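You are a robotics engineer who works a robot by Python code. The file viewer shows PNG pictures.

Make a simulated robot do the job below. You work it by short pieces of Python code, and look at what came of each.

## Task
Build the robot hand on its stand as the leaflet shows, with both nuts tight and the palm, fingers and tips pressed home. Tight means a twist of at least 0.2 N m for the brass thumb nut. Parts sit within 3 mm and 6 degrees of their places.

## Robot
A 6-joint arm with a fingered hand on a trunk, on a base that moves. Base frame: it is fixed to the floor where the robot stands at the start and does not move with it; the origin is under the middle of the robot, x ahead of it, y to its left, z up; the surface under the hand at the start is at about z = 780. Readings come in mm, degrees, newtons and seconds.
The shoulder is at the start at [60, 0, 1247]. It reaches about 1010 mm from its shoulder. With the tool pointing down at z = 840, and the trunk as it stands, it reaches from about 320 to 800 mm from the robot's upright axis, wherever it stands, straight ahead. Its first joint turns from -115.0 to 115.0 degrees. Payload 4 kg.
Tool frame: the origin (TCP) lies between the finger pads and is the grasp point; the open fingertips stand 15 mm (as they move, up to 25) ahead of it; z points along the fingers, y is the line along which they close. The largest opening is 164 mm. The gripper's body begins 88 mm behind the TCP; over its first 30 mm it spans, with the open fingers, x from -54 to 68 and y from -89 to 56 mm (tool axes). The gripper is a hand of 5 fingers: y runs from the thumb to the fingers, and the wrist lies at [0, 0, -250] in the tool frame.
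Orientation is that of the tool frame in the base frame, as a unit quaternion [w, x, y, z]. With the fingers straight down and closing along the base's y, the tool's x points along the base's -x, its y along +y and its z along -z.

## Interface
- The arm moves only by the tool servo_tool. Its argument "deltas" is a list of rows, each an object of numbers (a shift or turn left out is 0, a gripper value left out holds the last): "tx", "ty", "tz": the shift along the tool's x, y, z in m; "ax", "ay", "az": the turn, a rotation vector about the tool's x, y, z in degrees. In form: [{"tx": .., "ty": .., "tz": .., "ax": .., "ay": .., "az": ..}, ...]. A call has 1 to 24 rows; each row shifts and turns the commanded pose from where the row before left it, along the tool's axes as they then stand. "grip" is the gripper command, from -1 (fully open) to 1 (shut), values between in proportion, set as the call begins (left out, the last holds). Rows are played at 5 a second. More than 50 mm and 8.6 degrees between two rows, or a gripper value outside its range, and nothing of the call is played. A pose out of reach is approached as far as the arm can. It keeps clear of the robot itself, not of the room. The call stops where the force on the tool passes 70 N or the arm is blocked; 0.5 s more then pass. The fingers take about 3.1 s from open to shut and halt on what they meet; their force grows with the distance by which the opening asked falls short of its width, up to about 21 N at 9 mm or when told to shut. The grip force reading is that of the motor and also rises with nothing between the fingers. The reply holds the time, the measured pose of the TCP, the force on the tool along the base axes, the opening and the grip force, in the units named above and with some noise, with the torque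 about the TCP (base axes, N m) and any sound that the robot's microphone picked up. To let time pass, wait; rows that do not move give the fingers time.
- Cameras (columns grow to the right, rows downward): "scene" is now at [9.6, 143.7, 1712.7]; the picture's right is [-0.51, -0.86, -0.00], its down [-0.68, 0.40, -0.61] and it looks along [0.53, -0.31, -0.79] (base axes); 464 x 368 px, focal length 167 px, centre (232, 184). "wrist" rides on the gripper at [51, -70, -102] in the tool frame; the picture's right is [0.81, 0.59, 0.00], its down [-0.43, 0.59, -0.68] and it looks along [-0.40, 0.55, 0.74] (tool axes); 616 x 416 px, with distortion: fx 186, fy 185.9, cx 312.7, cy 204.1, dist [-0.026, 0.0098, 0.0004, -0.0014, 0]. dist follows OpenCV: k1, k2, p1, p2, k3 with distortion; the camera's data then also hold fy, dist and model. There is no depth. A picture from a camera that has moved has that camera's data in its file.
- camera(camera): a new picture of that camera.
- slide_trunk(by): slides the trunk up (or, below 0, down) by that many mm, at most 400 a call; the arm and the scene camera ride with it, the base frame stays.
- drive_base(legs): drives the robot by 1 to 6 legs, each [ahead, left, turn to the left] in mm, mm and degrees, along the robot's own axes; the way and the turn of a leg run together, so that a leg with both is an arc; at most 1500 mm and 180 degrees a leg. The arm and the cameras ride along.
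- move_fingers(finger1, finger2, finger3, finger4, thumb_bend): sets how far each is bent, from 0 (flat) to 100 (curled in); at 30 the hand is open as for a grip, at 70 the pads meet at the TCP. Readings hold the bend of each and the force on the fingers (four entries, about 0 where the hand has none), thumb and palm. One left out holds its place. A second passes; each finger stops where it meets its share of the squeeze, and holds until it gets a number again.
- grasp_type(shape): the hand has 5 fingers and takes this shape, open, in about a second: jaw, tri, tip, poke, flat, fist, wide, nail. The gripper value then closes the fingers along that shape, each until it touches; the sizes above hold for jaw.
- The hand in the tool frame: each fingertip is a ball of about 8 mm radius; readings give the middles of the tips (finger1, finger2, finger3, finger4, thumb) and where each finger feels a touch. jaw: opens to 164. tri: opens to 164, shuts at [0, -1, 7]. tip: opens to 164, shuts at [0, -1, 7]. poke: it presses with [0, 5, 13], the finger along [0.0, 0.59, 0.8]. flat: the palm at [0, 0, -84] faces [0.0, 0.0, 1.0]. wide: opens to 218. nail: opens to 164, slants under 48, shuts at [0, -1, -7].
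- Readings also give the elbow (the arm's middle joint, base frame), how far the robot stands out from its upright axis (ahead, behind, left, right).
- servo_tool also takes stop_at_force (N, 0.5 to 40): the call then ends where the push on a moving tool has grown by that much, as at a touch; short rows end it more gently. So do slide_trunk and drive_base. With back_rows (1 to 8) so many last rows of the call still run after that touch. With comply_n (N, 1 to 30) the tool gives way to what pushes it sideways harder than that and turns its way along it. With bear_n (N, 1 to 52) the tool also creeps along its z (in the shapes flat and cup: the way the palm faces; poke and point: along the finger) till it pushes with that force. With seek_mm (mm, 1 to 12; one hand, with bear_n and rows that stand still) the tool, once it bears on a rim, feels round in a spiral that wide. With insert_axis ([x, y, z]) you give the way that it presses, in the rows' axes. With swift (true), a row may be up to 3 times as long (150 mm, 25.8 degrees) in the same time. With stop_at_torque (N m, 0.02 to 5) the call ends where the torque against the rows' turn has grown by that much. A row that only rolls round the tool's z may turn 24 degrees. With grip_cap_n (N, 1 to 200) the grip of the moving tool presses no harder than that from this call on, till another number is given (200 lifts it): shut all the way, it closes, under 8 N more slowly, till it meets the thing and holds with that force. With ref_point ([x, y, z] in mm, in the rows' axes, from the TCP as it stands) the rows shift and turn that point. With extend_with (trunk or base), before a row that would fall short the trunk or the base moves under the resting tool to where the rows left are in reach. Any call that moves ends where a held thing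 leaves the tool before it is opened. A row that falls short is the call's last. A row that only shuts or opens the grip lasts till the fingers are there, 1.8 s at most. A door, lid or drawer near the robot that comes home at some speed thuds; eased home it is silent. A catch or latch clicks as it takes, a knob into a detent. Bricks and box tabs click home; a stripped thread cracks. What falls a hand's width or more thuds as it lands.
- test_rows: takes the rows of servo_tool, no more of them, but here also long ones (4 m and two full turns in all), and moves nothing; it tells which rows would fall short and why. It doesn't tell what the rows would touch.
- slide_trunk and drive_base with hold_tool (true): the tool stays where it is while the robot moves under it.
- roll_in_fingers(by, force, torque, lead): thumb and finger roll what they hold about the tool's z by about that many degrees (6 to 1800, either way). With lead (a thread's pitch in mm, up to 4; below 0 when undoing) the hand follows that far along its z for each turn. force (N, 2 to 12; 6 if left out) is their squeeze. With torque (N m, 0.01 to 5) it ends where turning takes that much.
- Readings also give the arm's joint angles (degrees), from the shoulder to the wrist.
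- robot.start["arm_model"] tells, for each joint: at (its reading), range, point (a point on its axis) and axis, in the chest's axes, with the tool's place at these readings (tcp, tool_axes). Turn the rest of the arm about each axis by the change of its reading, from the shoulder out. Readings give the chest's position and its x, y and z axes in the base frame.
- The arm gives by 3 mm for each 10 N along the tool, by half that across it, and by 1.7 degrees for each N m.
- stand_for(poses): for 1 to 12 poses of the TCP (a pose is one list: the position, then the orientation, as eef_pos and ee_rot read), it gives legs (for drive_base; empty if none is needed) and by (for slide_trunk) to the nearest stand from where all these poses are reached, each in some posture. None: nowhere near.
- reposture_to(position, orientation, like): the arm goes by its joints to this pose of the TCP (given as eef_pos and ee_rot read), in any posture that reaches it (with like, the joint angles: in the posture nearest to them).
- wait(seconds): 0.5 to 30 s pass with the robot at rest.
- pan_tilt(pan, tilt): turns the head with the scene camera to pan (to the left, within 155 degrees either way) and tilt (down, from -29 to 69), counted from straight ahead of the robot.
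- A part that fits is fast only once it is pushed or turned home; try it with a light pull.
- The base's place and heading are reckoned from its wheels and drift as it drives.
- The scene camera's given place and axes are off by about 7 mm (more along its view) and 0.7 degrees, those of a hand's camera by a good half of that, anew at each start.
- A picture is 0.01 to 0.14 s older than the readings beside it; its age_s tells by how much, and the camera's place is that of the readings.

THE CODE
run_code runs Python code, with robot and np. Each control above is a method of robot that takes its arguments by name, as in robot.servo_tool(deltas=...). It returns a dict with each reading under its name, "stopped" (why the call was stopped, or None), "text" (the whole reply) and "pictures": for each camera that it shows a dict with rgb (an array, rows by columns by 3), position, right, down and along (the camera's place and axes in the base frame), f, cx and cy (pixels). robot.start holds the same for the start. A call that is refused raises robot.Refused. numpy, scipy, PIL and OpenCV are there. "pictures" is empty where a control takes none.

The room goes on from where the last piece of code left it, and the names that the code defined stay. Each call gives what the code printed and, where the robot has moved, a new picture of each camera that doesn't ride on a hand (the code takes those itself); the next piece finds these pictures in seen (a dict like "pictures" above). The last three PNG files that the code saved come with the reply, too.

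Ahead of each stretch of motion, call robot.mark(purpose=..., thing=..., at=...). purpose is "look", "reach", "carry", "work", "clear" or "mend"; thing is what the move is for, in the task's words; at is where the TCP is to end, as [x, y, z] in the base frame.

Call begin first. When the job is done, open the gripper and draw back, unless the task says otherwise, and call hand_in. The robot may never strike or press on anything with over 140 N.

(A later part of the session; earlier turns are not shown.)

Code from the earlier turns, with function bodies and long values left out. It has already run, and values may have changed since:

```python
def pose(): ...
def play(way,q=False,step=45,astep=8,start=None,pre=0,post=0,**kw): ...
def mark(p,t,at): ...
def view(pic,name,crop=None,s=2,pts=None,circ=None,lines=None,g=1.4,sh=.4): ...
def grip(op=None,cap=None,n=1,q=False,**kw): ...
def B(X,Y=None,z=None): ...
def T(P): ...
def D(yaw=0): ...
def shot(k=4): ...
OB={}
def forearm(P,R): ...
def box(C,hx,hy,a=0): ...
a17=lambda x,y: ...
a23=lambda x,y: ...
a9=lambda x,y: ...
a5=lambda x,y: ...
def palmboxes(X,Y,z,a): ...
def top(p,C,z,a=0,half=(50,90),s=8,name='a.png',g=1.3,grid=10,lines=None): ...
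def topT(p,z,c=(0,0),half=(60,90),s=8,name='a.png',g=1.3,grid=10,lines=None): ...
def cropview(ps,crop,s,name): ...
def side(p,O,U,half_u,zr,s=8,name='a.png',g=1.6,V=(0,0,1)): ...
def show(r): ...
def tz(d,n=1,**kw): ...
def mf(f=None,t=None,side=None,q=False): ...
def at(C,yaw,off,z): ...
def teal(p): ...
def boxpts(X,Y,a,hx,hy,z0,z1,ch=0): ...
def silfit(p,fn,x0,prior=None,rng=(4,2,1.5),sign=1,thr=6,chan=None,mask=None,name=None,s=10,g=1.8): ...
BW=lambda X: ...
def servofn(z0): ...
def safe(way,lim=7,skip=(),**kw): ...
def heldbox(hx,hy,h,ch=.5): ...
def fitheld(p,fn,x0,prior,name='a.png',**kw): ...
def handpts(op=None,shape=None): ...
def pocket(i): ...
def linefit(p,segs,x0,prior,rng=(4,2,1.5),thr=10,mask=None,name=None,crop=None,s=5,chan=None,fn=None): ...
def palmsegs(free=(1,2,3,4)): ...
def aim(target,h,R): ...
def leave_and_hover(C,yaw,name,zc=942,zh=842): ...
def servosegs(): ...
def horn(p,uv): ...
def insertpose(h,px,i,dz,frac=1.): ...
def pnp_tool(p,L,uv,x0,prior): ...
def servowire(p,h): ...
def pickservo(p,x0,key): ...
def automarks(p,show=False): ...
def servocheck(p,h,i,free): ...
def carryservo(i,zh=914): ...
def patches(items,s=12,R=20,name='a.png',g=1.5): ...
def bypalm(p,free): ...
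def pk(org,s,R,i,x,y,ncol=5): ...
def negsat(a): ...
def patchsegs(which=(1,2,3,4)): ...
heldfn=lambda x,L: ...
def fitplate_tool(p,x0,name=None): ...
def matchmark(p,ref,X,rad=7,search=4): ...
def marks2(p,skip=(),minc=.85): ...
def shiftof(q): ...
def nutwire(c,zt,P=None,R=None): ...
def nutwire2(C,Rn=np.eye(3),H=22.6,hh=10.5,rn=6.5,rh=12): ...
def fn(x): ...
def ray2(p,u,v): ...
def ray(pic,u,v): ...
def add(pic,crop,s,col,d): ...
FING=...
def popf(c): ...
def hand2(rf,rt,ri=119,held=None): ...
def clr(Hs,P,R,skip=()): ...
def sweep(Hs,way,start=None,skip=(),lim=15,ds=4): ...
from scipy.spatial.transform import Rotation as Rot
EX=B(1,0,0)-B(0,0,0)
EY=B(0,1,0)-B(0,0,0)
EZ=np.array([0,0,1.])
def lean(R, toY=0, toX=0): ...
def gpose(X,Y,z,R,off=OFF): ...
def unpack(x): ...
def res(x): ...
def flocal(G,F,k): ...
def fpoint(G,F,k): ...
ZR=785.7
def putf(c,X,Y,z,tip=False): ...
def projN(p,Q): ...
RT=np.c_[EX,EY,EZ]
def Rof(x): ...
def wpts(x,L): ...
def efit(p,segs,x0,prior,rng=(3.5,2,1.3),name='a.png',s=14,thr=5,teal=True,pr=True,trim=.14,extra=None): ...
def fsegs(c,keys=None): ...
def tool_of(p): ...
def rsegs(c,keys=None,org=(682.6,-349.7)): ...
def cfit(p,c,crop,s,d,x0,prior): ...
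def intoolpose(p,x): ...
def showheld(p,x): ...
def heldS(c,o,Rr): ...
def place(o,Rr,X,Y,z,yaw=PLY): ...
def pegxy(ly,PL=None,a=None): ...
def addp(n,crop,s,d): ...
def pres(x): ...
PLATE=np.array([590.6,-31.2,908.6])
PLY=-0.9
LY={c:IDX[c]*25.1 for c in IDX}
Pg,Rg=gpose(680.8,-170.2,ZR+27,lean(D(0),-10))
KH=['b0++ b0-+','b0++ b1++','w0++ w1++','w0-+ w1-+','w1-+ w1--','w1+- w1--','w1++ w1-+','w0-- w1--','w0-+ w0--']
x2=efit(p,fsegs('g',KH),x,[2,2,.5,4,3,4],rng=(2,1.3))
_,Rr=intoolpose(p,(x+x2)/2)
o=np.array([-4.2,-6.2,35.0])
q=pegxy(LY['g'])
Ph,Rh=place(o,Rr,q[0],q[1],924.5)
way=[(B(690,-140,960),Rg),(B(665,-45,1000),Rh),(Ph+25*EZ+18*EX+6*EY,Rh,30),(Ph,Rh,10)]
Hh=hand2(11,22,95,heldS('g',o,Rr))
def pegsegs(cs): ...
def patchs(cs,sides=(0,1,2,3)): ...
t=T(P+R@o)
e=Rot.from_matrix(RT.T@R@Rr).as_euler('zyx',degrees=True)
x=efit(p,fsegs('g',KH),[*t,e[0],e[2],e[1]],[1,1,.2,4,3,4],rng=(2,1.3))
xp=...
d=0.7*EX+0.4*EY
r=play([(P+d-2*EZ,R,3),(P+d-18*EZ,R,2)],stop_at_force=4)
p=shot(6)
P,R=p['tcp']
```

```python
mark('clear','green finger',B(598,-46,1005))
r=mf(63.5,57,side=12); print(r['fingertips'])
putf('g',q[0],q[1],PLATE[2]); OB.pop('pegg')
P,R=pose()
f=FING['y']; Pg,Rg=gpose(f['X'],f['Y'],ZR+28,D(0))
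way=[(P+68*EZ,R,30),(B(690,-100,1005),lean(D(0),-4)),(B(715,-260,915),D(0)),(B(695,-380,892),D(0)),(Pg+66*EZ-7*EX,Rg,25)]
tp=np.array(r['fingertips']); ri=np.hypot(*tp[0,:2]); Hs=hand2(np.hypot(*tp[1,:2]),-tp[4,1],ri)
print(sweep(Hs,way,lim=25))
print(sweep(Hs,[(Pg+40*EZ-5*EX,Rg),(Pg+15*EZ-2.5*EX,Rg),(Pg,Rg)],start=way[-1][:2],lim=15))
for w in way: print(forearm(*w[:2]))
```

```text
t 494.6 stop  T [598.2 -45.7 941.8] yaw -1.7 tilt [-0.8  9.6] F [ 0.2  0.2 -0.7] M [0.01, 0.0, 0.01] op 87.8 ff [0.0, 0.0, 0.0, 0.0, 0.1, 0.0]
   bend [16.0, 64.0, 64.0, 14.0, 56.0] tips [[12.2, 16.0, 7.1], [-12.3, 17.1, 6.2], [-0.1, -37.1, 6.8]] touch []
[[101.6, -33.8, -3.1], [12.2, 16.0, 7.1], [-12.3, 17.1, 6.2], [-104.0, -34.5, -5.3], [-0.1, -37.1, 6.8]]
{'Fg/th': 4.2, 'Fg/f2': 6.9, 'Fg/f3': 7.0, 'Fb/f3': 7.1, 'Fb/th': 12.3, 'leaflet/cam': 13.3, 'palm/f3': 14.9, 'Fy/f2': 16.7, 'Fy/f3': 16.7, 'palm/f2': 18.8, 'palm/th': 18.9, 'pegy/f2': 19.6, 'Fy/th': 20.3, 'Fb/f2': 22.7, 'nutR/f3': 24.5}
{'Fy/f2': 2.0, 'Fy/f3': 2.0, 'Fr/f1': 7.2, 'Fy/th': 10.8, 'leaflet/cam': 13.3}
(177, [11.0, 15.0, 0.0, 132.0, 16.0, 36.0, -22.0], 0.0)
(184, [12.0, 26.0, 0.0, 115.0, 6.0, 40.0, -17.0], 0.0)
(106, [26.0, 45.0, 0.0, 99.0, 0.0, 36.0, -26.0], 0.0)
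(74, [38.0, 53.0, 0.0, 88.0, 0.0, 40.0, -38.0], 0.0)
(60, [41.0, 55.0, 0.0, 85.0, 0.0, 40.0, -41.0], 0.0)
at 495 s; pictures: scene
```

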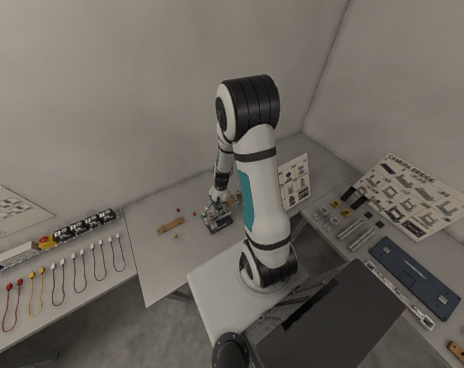

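```python
mark('reach','yellow finger',Pg)
way[-1]=(Pg+64*EZ-3*EX,Rg,25)
r=play(way,post=1)
p=shot(6); W95=p; view(p,'b.png')
KG=['b0++ b0-+','b0-+ b0--','b0++ b1++','b0-- b1--','k0-+ k0--','w0-+ w0--','w0++ w1++','w0-- w1--','w1+- w1--','k0-- k1--','w1-+ w1--']
x=efit(p,fsegs('y',KG),[f['X'],f['Y'],ZR,0,0,0],[3,3,.3,4,.5,.5])
```

```text
t 498.8 stop  T [ 684.6 -409.8  883.3] yaw -0.0 tilt [ 0.1 -0.1] F [0.3 0.4 0.5] M [0.01, 0.0, 0.03] op 92.3 ff [0.0, 0.0, 0.0, 0.0, 0.1, 0.0]
fit [682.17, -409.15, 785.77, -0.26, 0.85, 0.49] n 75 rms 0.29
at 499 s; pictures: scene, b.png, a.png
```

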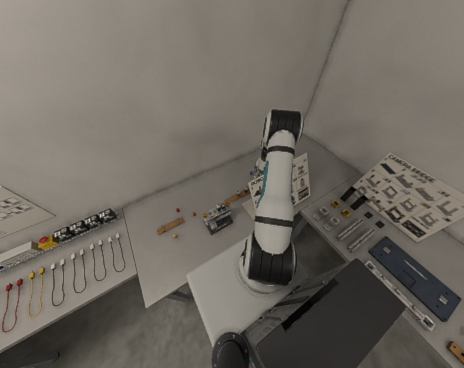

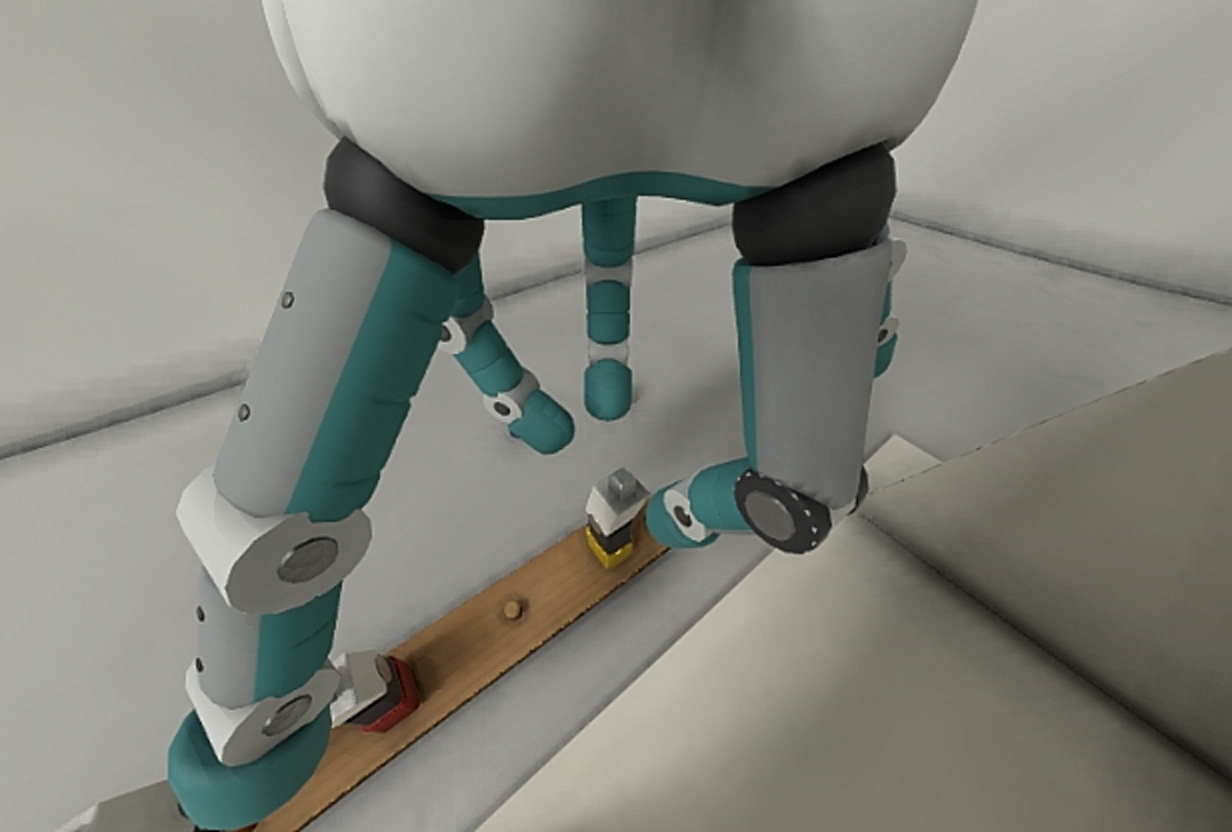

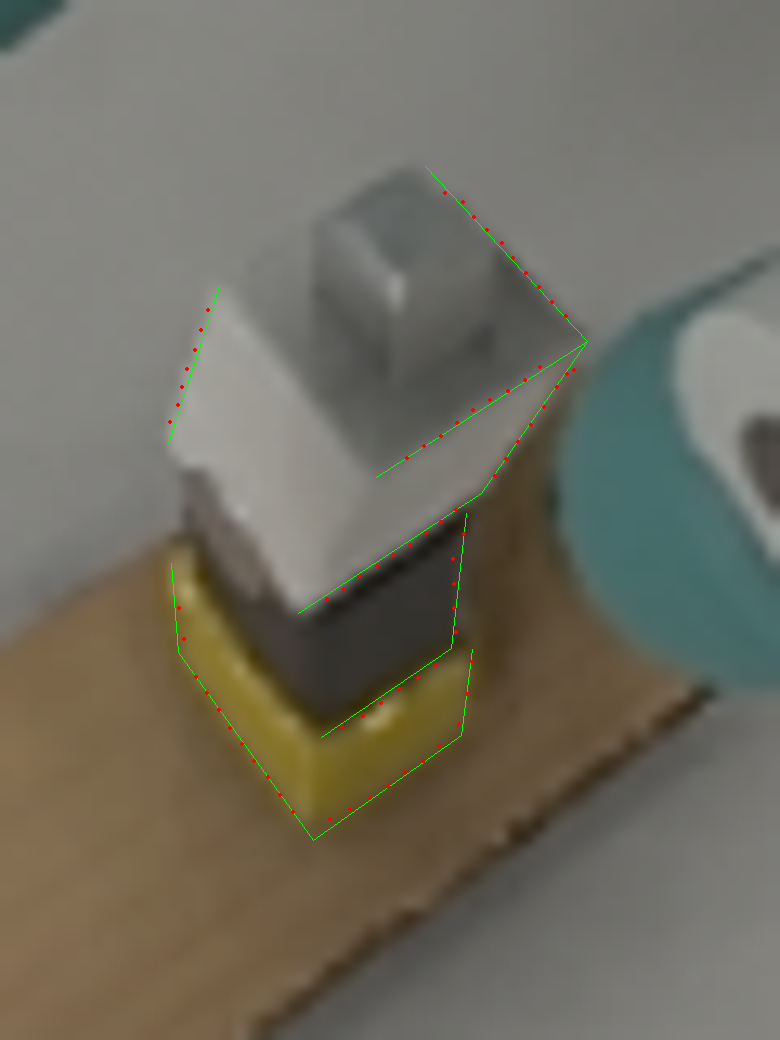

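```python
Pg,Rg=gpose(682.4,-409.5,ZR+27,D(0))
r=play([(Pg+40*EZ-3*EX,Rg,12),(Pg+15*EZ-1*EX,Rg,10),(Pg,Rg,6)],stop_at_force=3,post=1)
print(T(Pg),r['fingertips'])
p=shot(6); W96=p
x=efit(p,fsegs('y',KG),[682.4,-409.5,ZR,0,0,0],[3,3,.3,4,.5,.5])
P,R=p['tcp']; print('knuckle point in tool',R.T@(wpts(x,[0,0,27])[0]-P))
```

```text
t 501.8 stop  T [ 687.8 -407.9  820.2] yaw -0.0 tilt [ 0.1 -0.1] F [-0.8 -0.7  0.1] M [-0.01, -0.0, -0.02] op 92.3 ff [0.0, 0.1, 0.0, 0.1, 0.0, 0.0]
[ 687.7 -409.5  819.2] [[107.2, -33.4, -6.8], [12.5, 17.6, 6.9], [-12.8, 17.7, 6.9], [-105.9, -35.3, -7.6], [-0.1, -37.1, 6.8]]
fit [682.5, -407.63, 788.14, 0.37, 0.4, 0.24] n 108 rms 0.35
knuckle point in tool [ 0.1 -5.2  5.1]
at 502 s; pictures: scene, a.png
```

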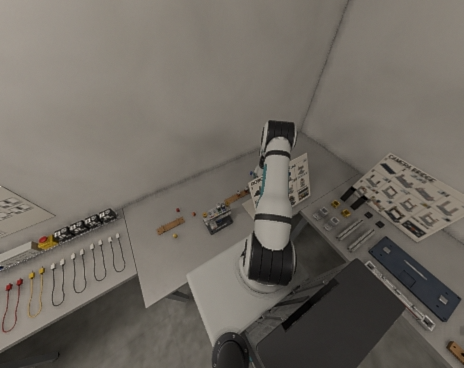

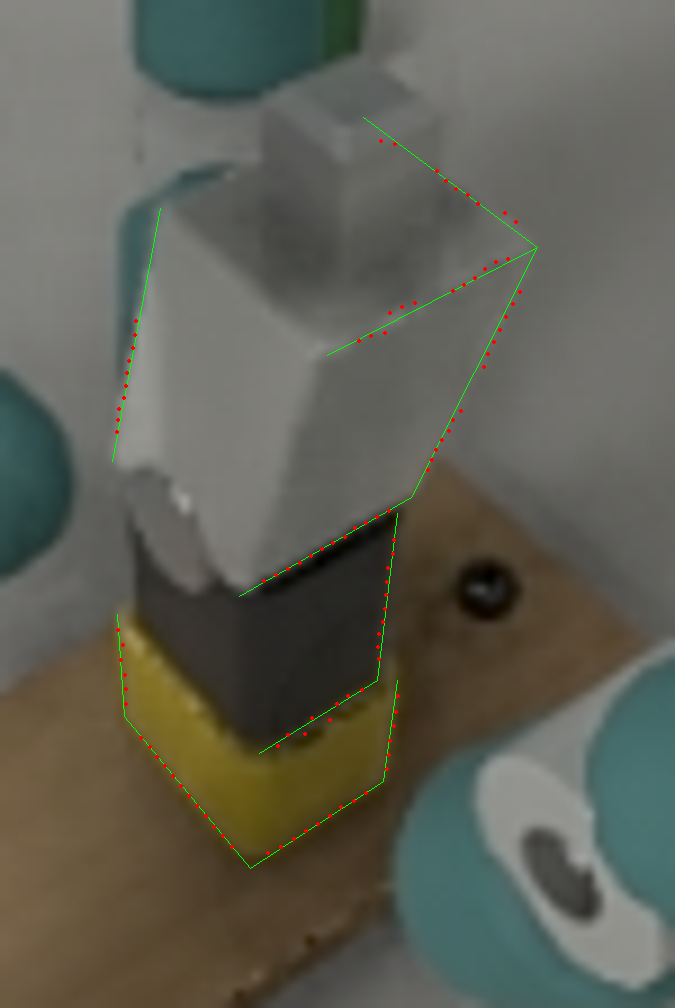

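```python
r=grip(cap=12,n=6); print(r['fingertips'],r['gripper_force'])
Pgrip=pose()[0]
mark('carry','yellow finger',B(596,-19,943))
P,R=pose()
r=play([(P+16*EZ,R,5.5),(P+62*EZ,R,24)])
print(r['fingertips'],r['gripper_force'],[l for l in r['text'].split('\n') if 'touch' in l])
p=shot(6); W97=p; view(p,'b.png',crop=(520,320,740,540),s=10)
def heldfit(p,c,h,r,keys=KH,x0=None,name='a.png'):
    P,R=p['tcp']; tp=np.array(r['fingertips']); yc=((tp[1,1]+tp[2,1])/2+tp[4,1])/2; zc=(tp[1,2]+tp[2,2])/4+tp[4,2]/2
    t=T(P+R@np.array([0,yc,zc])-h*EZ)
    x=efit(p,fsegs(c,keys),[*t,0,0,0] if x0 is None else x0,[2,2,.15,4,3,4],rng=(3,2,1.3),name=name)
    o,Rr=showheld(p,x); print('knuckle by picture',(R.T@(wpts(x,[0,0,h])[0]-P)).round(2),'by touch',round(yc,2),round(zc,2))
    return x,o,Rr
x,o,Rr=heldfit(p,'y',Pgrip[2]-6.8-786.2,r)
```

```text
t 503.5 stop  T [ 688.7 -409.5  820.1] yaw -0.0 tilt [ 0.3 -0. ] F [ 1.5 -0.1  0.9] M [-0.02, -0.07, 0.01] op 17.7 ff [0.0, 7.5, 7.7, 0.1, 9.8, 0.0]
   tips [[6.7, 9.4, 7.2], [-5.8, 8.8, 6.7], [-0.1, -21.6, 5.6]] touch [None, [5.5, 5.1, 6.4], [-5.5, 5.3, 7.1], None, [0.1, -16.7, 5.7]]
[[106.9, -34.8, -5.6], [6.7, 9.4, 7.2], [-5.8, 8.8, 6.7], [-106.4, -34.4, -5.1], [-0.1, -21.6, 5.6]] 12.3
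t 505.0 stop  T [ 687.5 -409.2  882.5] yaw -0.2 tilt [-0.2  0.1] F [0.4 0.2 0.3] M [0.02, 0.02, 0.01] op 18.3 ff [0.0, 7.1, 7.4, 0.0, 10.6, 0.0]
[[91.0, -30.2, 4.0], [6.7, 9.4, 7.2], [-5.8, 8.8, 6.7], [-99.4, -32.4, -0.3], [-0.1, -21.6, 5.6]] 12.4 ['touch: [-, [4.7, 5.3, 7.3], [-5.2, 5.4, 7.0], -, [0.2, -16.9, 6.0]]']
fit [679.47, -410.4, 849.14, -2.31, -2.58, 0.56] n 45 rms 0.31
held: origin in tool [-1.3 -8.  33.4] yaw,pitch(+back),roll [-2.2  0.4 -2.7]
knuckle by picture [-0.  -7.8  6.3] by touch -6.25 6.28
at 505 s; pictures: scene, b.png, a.png
```

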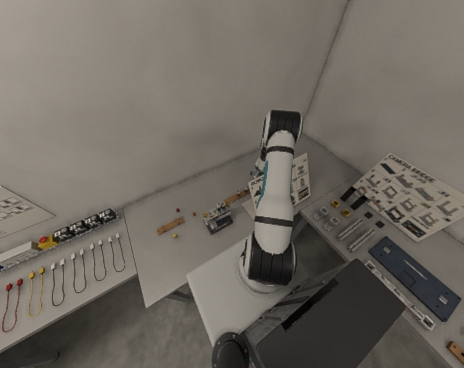

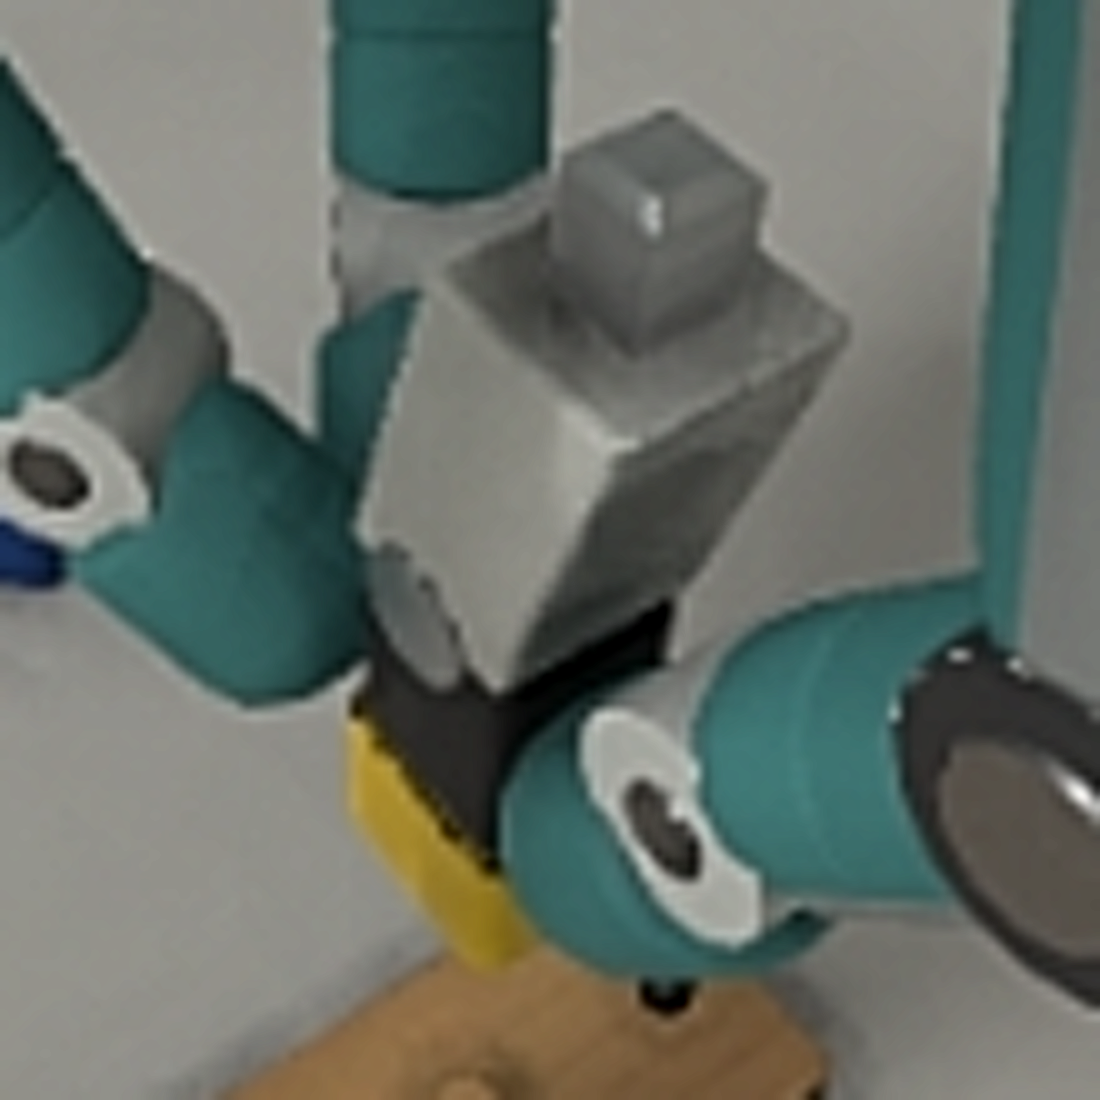

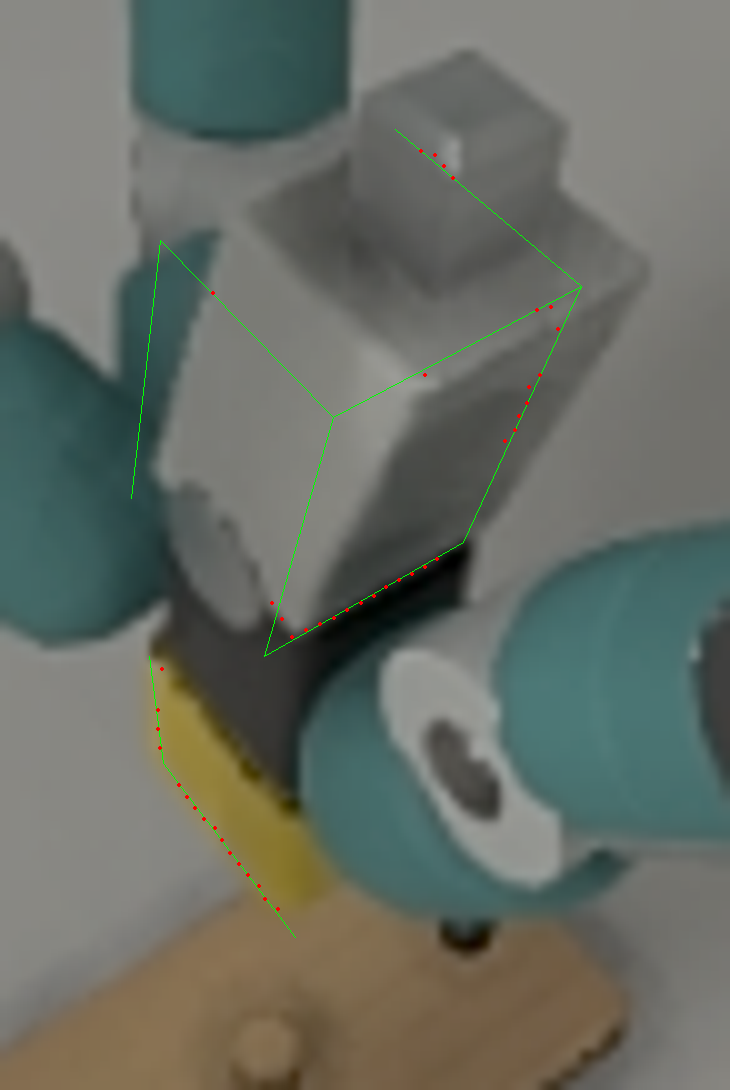

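```python
P,R=p['tcp']; t=T(P+R@np.array([0,-6.3,6.3])-27.1*EZ)
x=cfit(p,'y',(520,320),10,{'w1++':(432,268),'w1-+':(612,452),'w1--':(852,322),'w0++':(356,530),'w0-+':(497,695),'w0--':(680,592),'b0-+':(487,975),'b0++':(350,805),'b1++':(348,718),'p1++':(570,160),'p1-+':(652,210),'p1--':(765,185),'p1+-':(668,110),'p0-+':(637,358)},[*t,0,0,0],[3,3,.5,5,5,10])
showheld(p,x)
x2=efit(p,fsegs('y',KH),x,[2,2,.2,4,3,4],rng=(2,1.3))
showheld(p,x2)
for xx in (x,x2): print('knuckle in tool',(R.T@(wpts(xx,[0,0,27])[0]-P)).round(2))
```

```text
cfit [680.94, -410.33, 849.37, -0.61, 1.19, -1.52] 0.67
held: origin in tool [-1.2 -6.5 33.1] yaw,pitch(+back),roll [-0.4 -1.7  1.1]
fit [680.89, -410.27, 849.43, -0.19, 1.25, -1.58] n 97 rms 0.25
held: origin in tool [-1.2 -6.5 33.1] yaw,pitch(+back),roll [-0.  -1.8  1.1]
knuckle in tool [-1.8 -7.3  6.2]
knuckle in tool [-1.7 -7.4  6.1]
at 505 s; pictures: a.png
```

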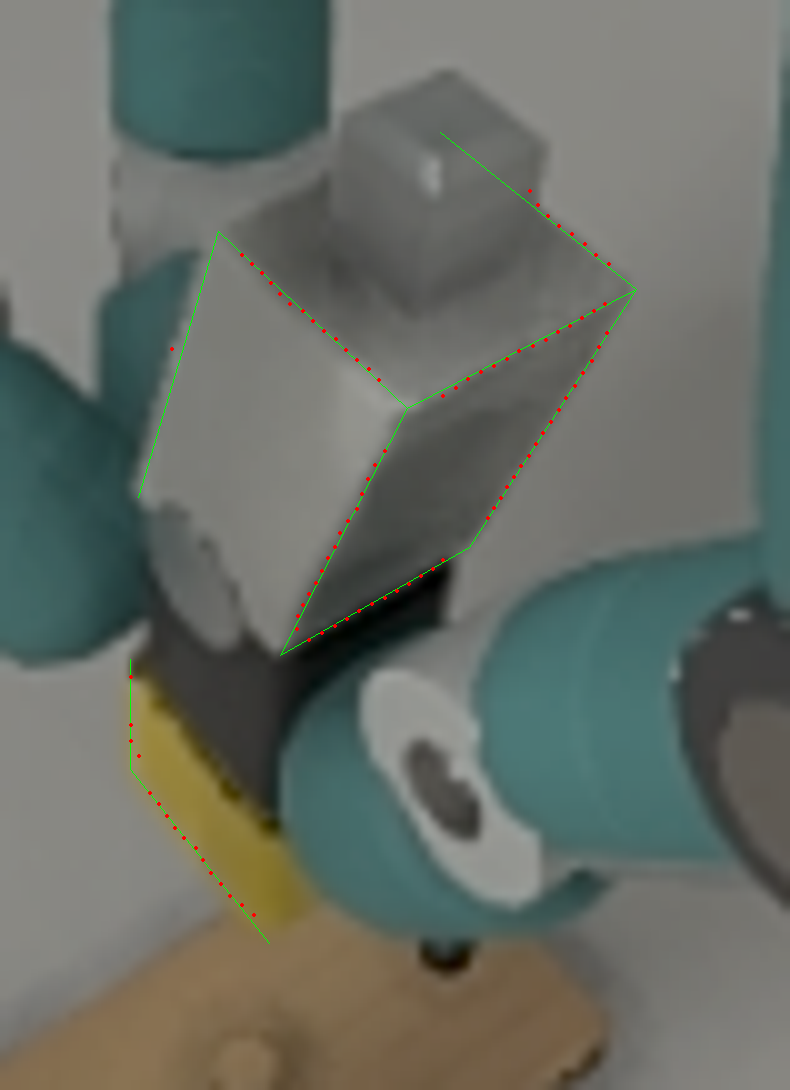

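```python
_,Rr=intoolpose(p,(x+x2)/2); o=np.array([-1.4,-6.2,33.6])
popf('y'); q=pegxy(LY['y'])
Ph,Rh=place(o,Rr,q[0],q[1],924.5)
way=[(B(714,-350,900),D(0)),(B(715,-200,950),D(0)),(B(675,-20,1000),Rh),(Ph+30*EZ+22*EX+7*EY,Rh,30),(Ph,Rh,10)]
Hh=hand2(11,22,95,heldS('y',o,Rr))
print(T(Ph),sweep(Hh,way,lim=25))
print(sweep(Hh,[(Ph-15.9*EZ,Rh)],start=(Ph,Rh),lim=12))
for w in way: print(forearm(*w[:2]))
```

```text
[598.  -16.7 957.9] {'pegy/held': 5.1, 'Fg/f3': 5.5, 'Fg/held': 7.6, 'Fg/th': 9.7, 'palm/held': 15.2, 'pegr/held': 15.4, 'nutR/f4': 16.6, 'Fg/f2': 17.3, 'Fb/f4': 20.1, 'leaflet/cam': 21.1, 'Fr/f1': 21.9, 'pegy/f2': 24.6, 'pegy/f3': 24.7}
{'pegy/held': -4.0, 'palm/held': -0.7, 'Fg/f3': 5.3, 'nutR/f4': 5.3, 'Fg/held': 7.6, 'Fg/th': 9.7, 'pegy/f3': 10.6, 'pegy/f2': 10.6, 'pegy/th': 10.9}
(94, [34.0, 52.0, 0.0, 88.0, 0.0, 40.0, -34.0], 0.0)
(133, [20.0, 38.0, 0.0, 105.0, 0.0, 37.0, -20.0], 0.0)
(233, [-0.0, 25.0, 0.0, 118.0, -2.0, 38.0, 2.0], 0.0)
(219, [-2.0, 21.0, 0.0, 128.0, -2.0, 33.0, 4.0], 0.0)
(191, [-1.0, 23.0, 0.0, 132.0, -2.0, 27.0, 4.0], 0.0)
at 505 s; pictures: none, as the robot has not moved
```

```python
r=play(way,post=1)
print(r['fingertips'])
p=shot(6); W98=p; view(p,'b.png',crop=(420,340,740,640),s=7)
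P,R=p['tcp']; t=T(P+R@o); e=Rot.from_matrix(RT.T@R@Rr).as_euler('zyx',degrees=True)
x=efit(p,fsegs('y',KH),[*t,e[0],e[2],e[1]],[1,1,.2,4,3,4],rng=(2,1.3))
showheld(p,x); print(t)
xp=efit(p,pegsegs('r')+patchs('r')+patchs('y',(0,1,2)),[*PLATE,PLY,0,0],[2,2,.3,.4,.2,.2],name='c.png',rng=(2.5,1.5,1.2))
print('peg',T(wpts(xp,[0,LY['y'],0])[0]))
```

```text
t 509.4 stop  T [596.1 -17.6 957.6] yaw -0.4 tilt [-1.7 -1.5] F [-0.5 -1.  -1.3] M [0.01, 0.02, -0.02] op 18.0 ff [0.0, 7.2, 7.8, 0.0, 10.2, 0.0]
[[89.5, -29.2, 5.7], [5.7, 9.4, 7.1], [-5.8, 8.8, 6.7], [-99.4, -32.4, -0.3], [-0.1, -21.6, 5.6]]
fit [588.58, -19.38, 924.35, -0.97, 0.07, 0.21] n 98 rms 0.39
held: origin in tool [-0.9 -6.5 33.5] yaw,pitch(+back),roll [-0.5 -1.4  1.6]
[588.9 -19.9 924.2]
fit [589.82, -32.19, 908.61, -0.71, -0.01, 0.0] n 69 rms 0.3
peg [590.  -19.6 908.6]
at 509 s; pictures: scene, b.png, a.png, c.png
```

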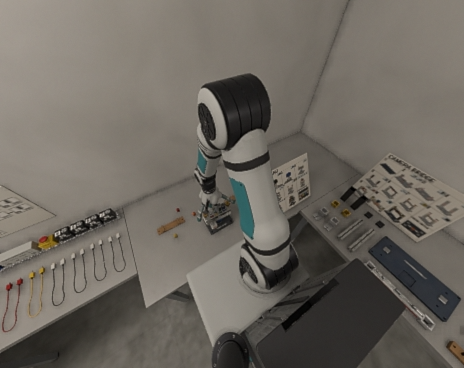

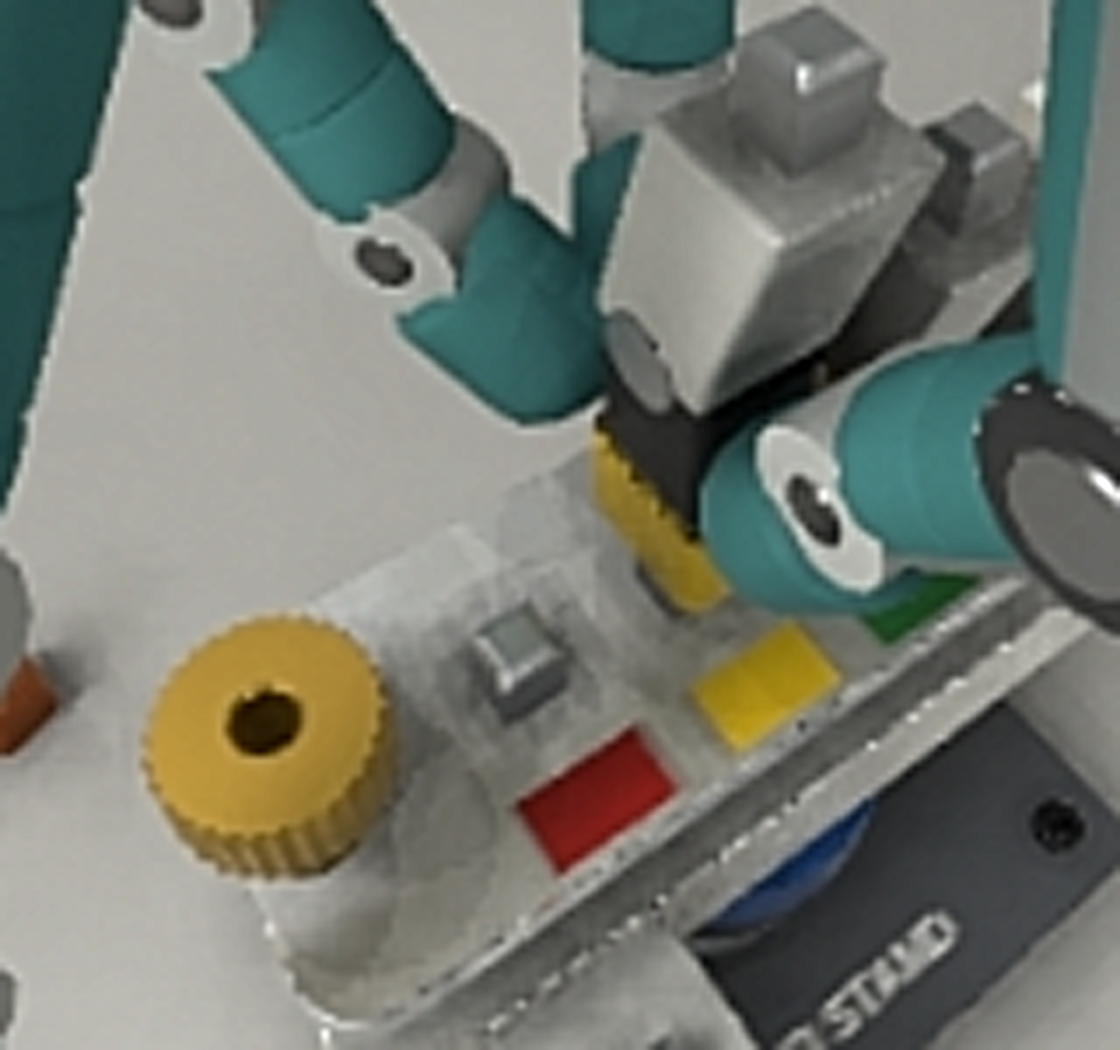

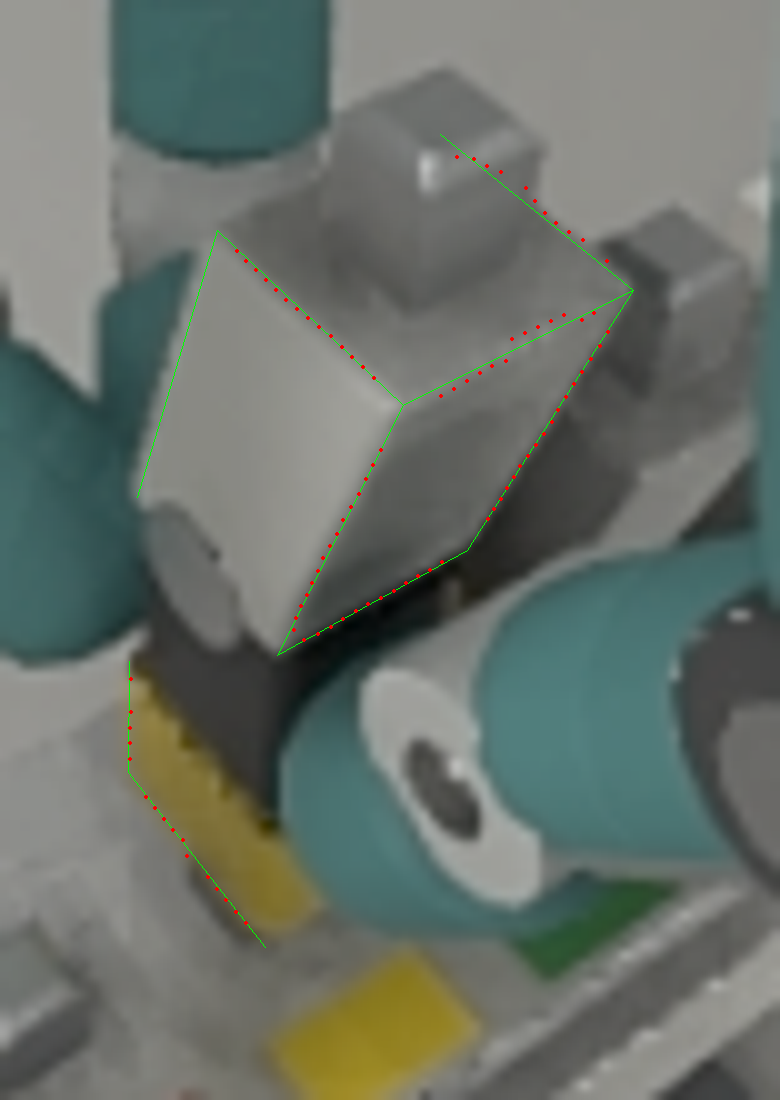

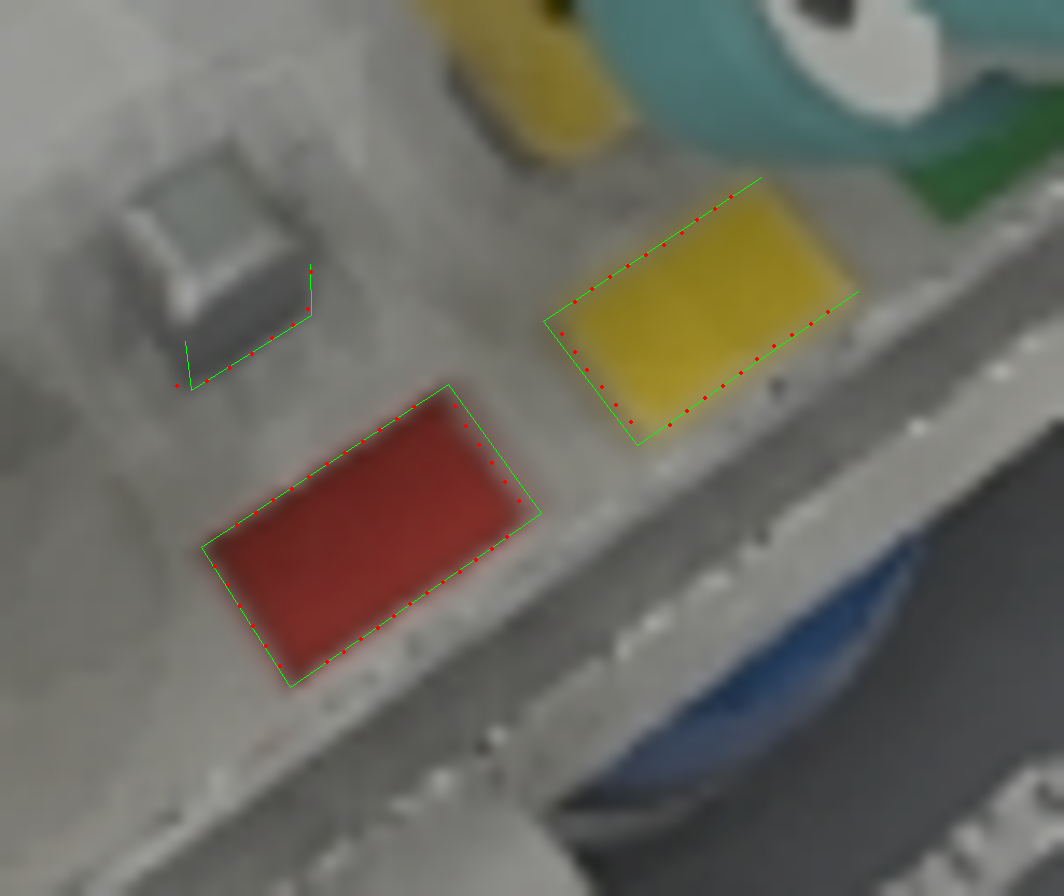

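```python
P,R=pose(); d=1.2*EX+0.1*EY
r=play([(P+d-2*EZ,R,3),(P+d-20*EZ,R,2)],stop_at_force=4)
p=shot(6); W99=p; view(p,'b.png',crop=(420,340,740,640),s=7)
P,R=p['tcp']; print('origin',T(P+R@o))
```

```text
t 511.9 stop stopped in row 10: the force on the tool changed by as much as was ask T [598.1 -15.6 942.7] yaw -0.4 tilt [-1.8 -1.3] F [-2.3 -0.8  0.8] M [0.02, 0.06, -0.02] op 16.6 ff [0.0, 7.7, 8.2, 0.0, 13.1, 0.0]
  >> ['heard: snap']
origin [590.9 -17.7 909.3]
at 512 s; pictures: scene, b.png
```

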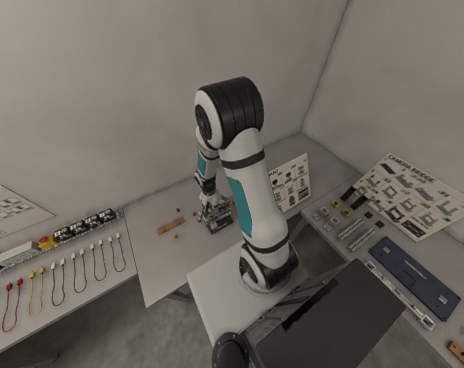

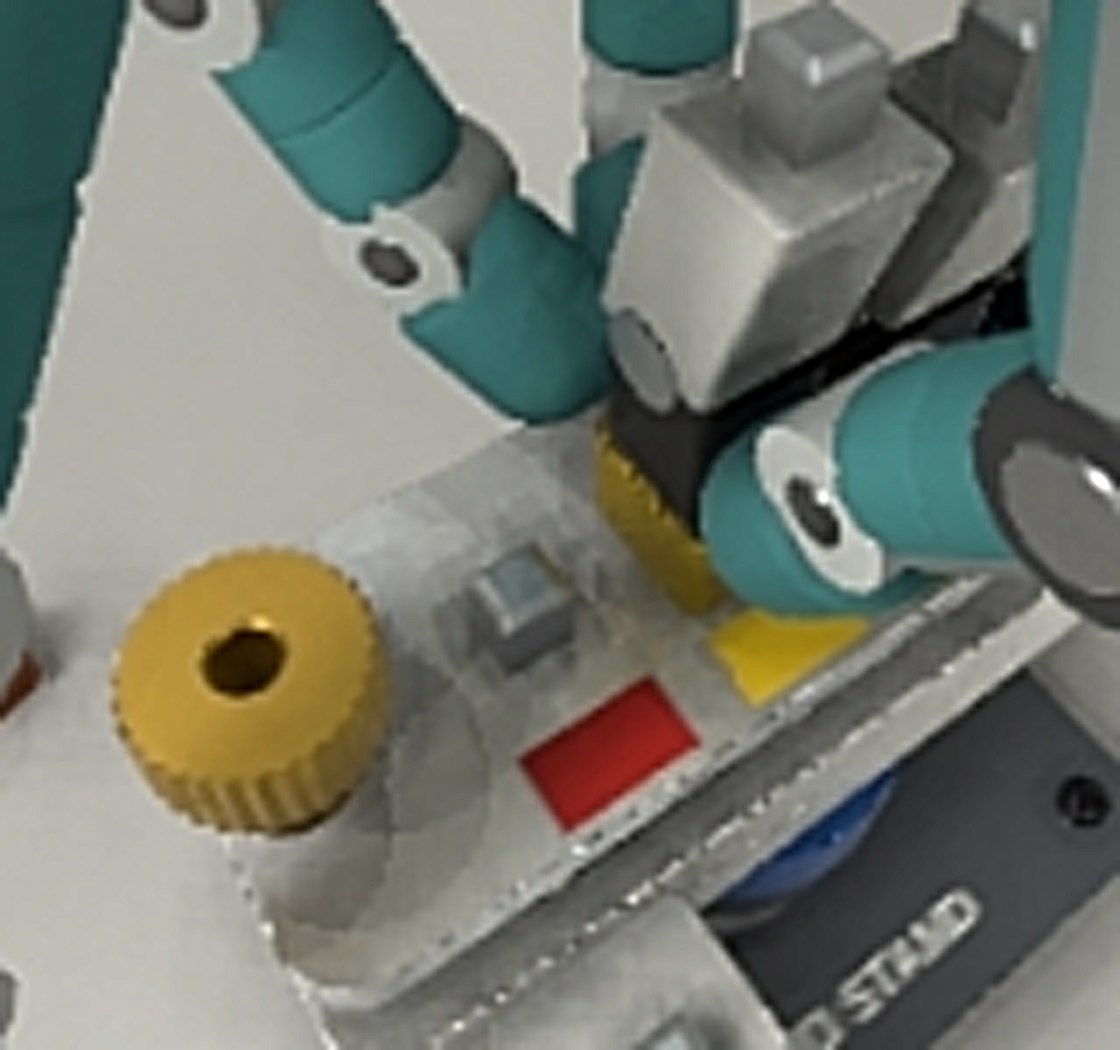

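```python
mark('clear','yellow finger',B(598,-16,1012))
r=mf(63.5,57,side=8); print(r['fingertips'])
putf('y',q[0],q[1],PLATE[2]); OB.pop('pegy')
P,R=pose()
f=FING['r']; Pg,Rg=gpose(f['X'],f['Y'],ZR+25.5,D(0))
way=[(P+76*EZ,R,30),(B(690,-70,1018),D(0)),(B(715,-215,925),D(0)),(B(695,-275,890),D(0)),(Pg+62*EZ-3*EX,Rg,25)]
tp=np.array(r['fingertips']); ri=np.hypot(*tp[0,:2]); Hs=hand2(np.hypot(*tp[1,:2]),-tp[4,1],ri)
print(sweep(Hs,way,lim=25))
print(sweep(Hs,[(Pg+40*EZ-3*EX,Rg),(Pg+15*EZ-1*EX,Rg),(Pg,Rg)],start=way[-1][:2],lim=15))
print(sweep(hand2(11,22,94),[(Pg+60*EZ,Rg)],start=(Pg,Rg),lim=15,skip=('Fr',)))
for w in way: print(forearm(*w[:2]))
```

```text
t 513.1 stop  T [598.5 -17.1 941.2] yaw -0.6 tilt [-1.8 -1.5] F [-0.2 -0.7  0. ] M [0.04, 0.01, -0.03] op 91.1 ff [0.0, 0.0, 0.1, 0.0, 0.1, 0.0]
   bend [13.0, 64.0, 64.0, 10.0, 56.0] tips [[11.9, 17.0, 5.6], [-12.1, 17.2, 6.6], [0.3, -37.1, 6.8]] touch []
[[104.8, -35.3, -6.1], [11.9, 17.0, 5.6], [-12.1, 17.2, 6.6], [-107.6, -35.1, -5.8], [0.3, -37.1, 6.8]]
{'Fy/th': 4.4, 'Fy/f3': 6.9, 'Fy/f2': 7.9, 'Fg/f3': 8.3, 'Fg/th': 13.7, 'palm/f2': 15.7, 'palm/f3': 16.3, 'pegr/f2': 16.7, 'palm/th': 18.6, 'Fr/th': 20.5, 'leaflet/cam': 21.3, 'nutR/f4': 21.6, 'Fr/f2': 21.9, 'Fr/f3': 21.9, 'Fb/f4': 23.0}
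{'Fr/f2': 4.4, 'Fr/f3': 4.4, 'Fr/th': 8.6, 'Fo/f1': 13.0}
{'Fo/f1': 2.3}
(232, [-1.0, 14.0, 0.0, 132.0, -2.0, 36.0, 4.0], 0.0)
(216, [6.0, 24.0, 0.0, 116.0, 0.0, 40.0, -6.0], 0.0)
(114, [22.0, 42.0, 0.0, 103.0, 0.0, 35.0, -22.0], 0.0)
(74, [29.0, 47.0, 0.0, 100.0, 0.0, 33.0, -29.0], 0.0)
(59, [31.0, 48.0, 0.0, 100.0, 0.0, 32.0, -31.0], 0.0)
at 513 s; pictures: scene
```

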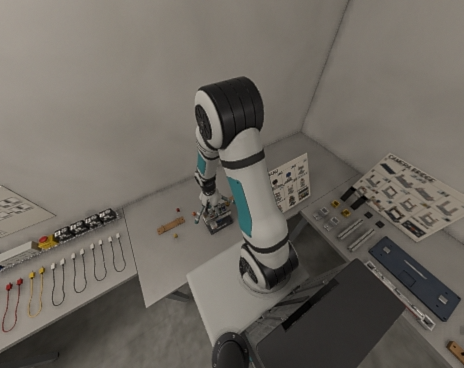

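```python
mark('reach','red finger',Pg)
r=play(way,post=1)
p=shot(6); W100=p; view(p,'b.png')
x=efit(p,fsegs('r',KG),[f['X'],f['Y'],ZR,0,0,0],[3,3,.1,4,.5,.5])
```

```text
t 516.7 stop  T [ 682.  -289.3  881.2] yaw -0.1 tilt [-0.   0.4] F [-0.3  0.5  0.4] M [0.06, -0.01, 0.03] op 97.1 ff [0.0, 0.1, 0.0, 0.1, 0.0, 0.0]
fit [682.35, -289.49, 785.71, 0.54, 1.01, -0.22] n 66 rms 0.42
at 517 s; pictures: scene, b.png, a.png
```

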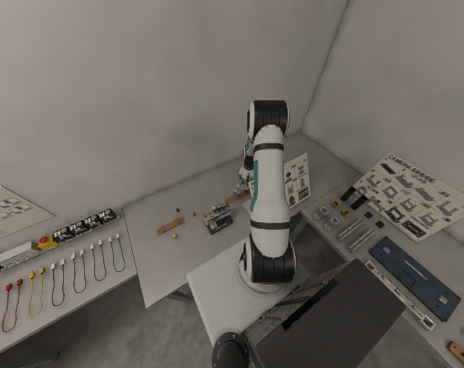

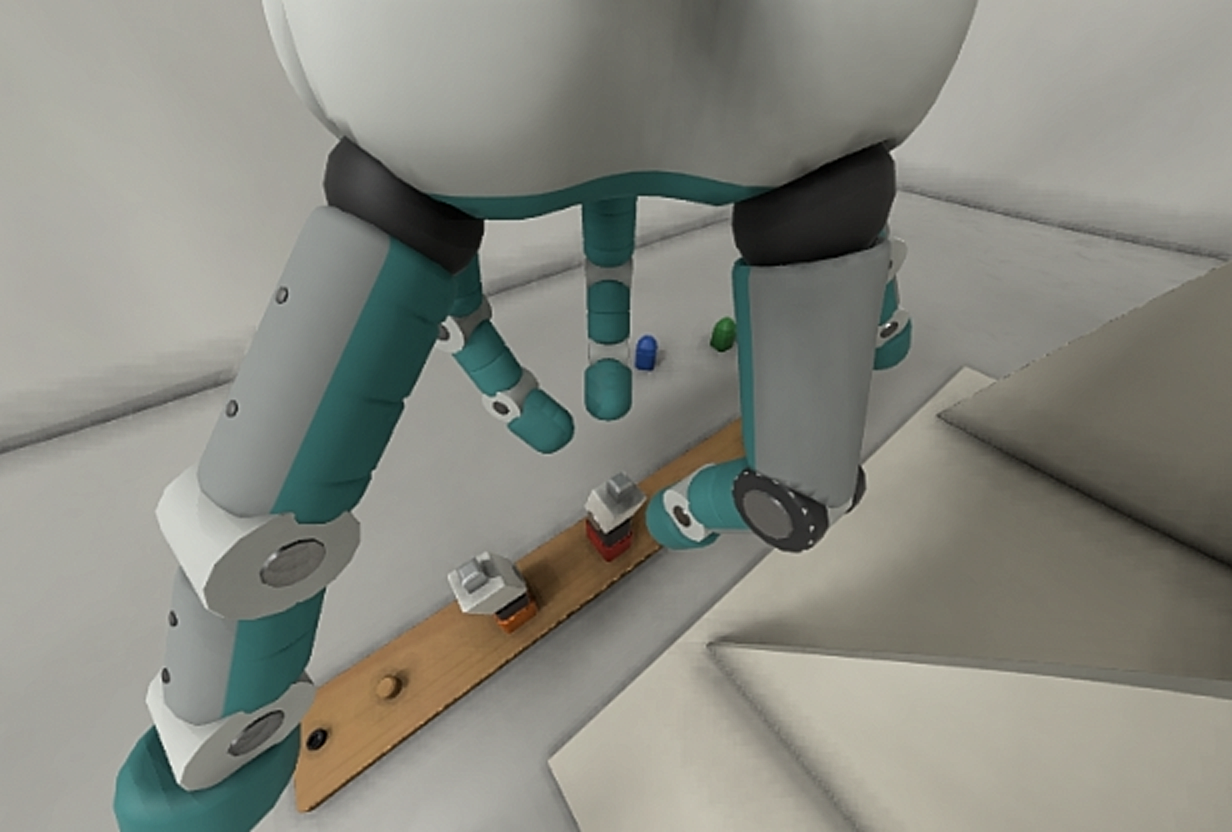

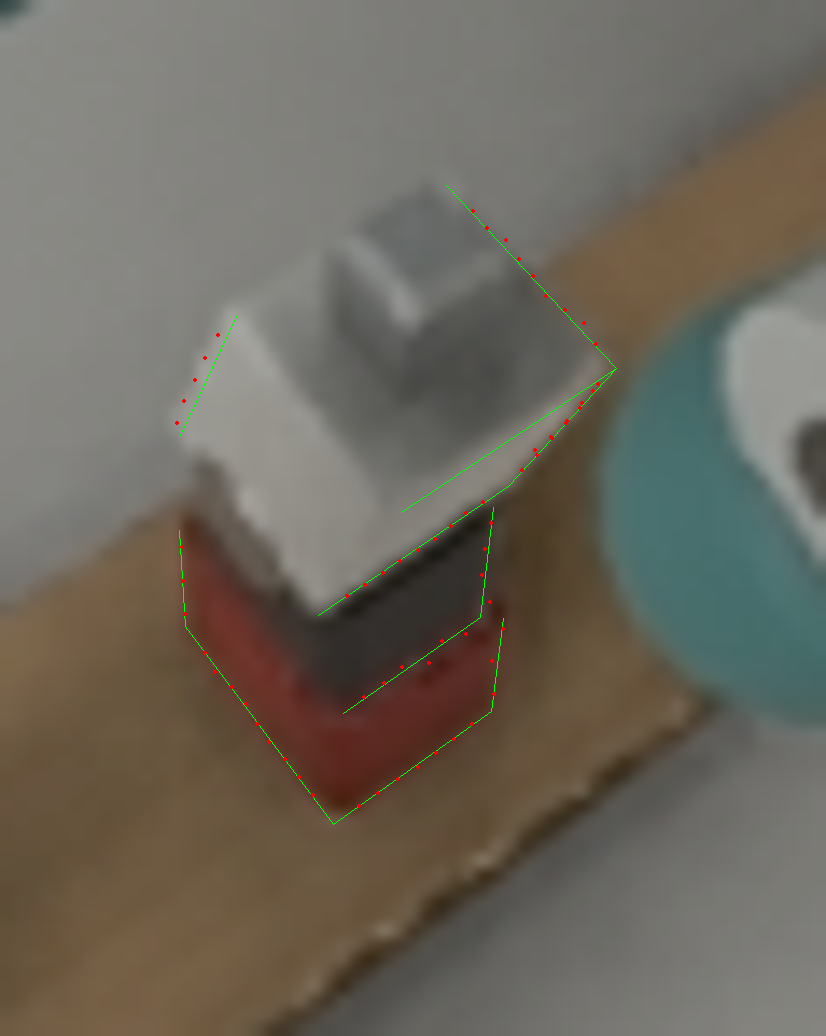

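```python
Pg,Rg=gpose(682.3,-289.7,ZR+25,D(0.3))
r=play([(Pg+40*EZ-3*EX,Rg,12),(Pg+15*EZ-1*EX,Rg,10),(Pg,Rg,6)],stop_at_force=3,post=1)
print(T(Pg),r['fingertips'])
p=shot(6); W101=p; view(p,'b.png',crop=(380,320,740,620),s=6)
x=efit(p,fsegs('r',KG),[682.3,-289.7,ZR+.3,0,0,0],[3,3,.03,4,.5,.5])
P,R=p['tcp']; print('knuckle point in tool',R.T@(wpts(x,[0,0,25])[0]-P))
```

```text
t 519.6 stop  T [ 690.2 -288.1  815.4] yaw 0.5 tilt [ 0.1 -0.3] F [ 0.7 -0.2 -0.6] M [-0.01, -0.03, 0.0] op 97.1 ff [0.0, 0.0, 0.0, 0.0, 0.0, 0.0]
[ 687.6 -289.7  817.2] [[111.2, -35.3, -10.4], [13.4, 17.9, 5.2], [-12.6, 17.3, 6.9], [-111.7, -36.5, -11.7], [0.3, -37.1, 6.8]]
fit [682.18, -288.93, 786.0, 0.91, 0.32, 0.21] n 101 rms 0.42
knuckle point in tool [-0.9 -8.   4.4]
at 520 s; pictures: scene, b.png, a.png
```

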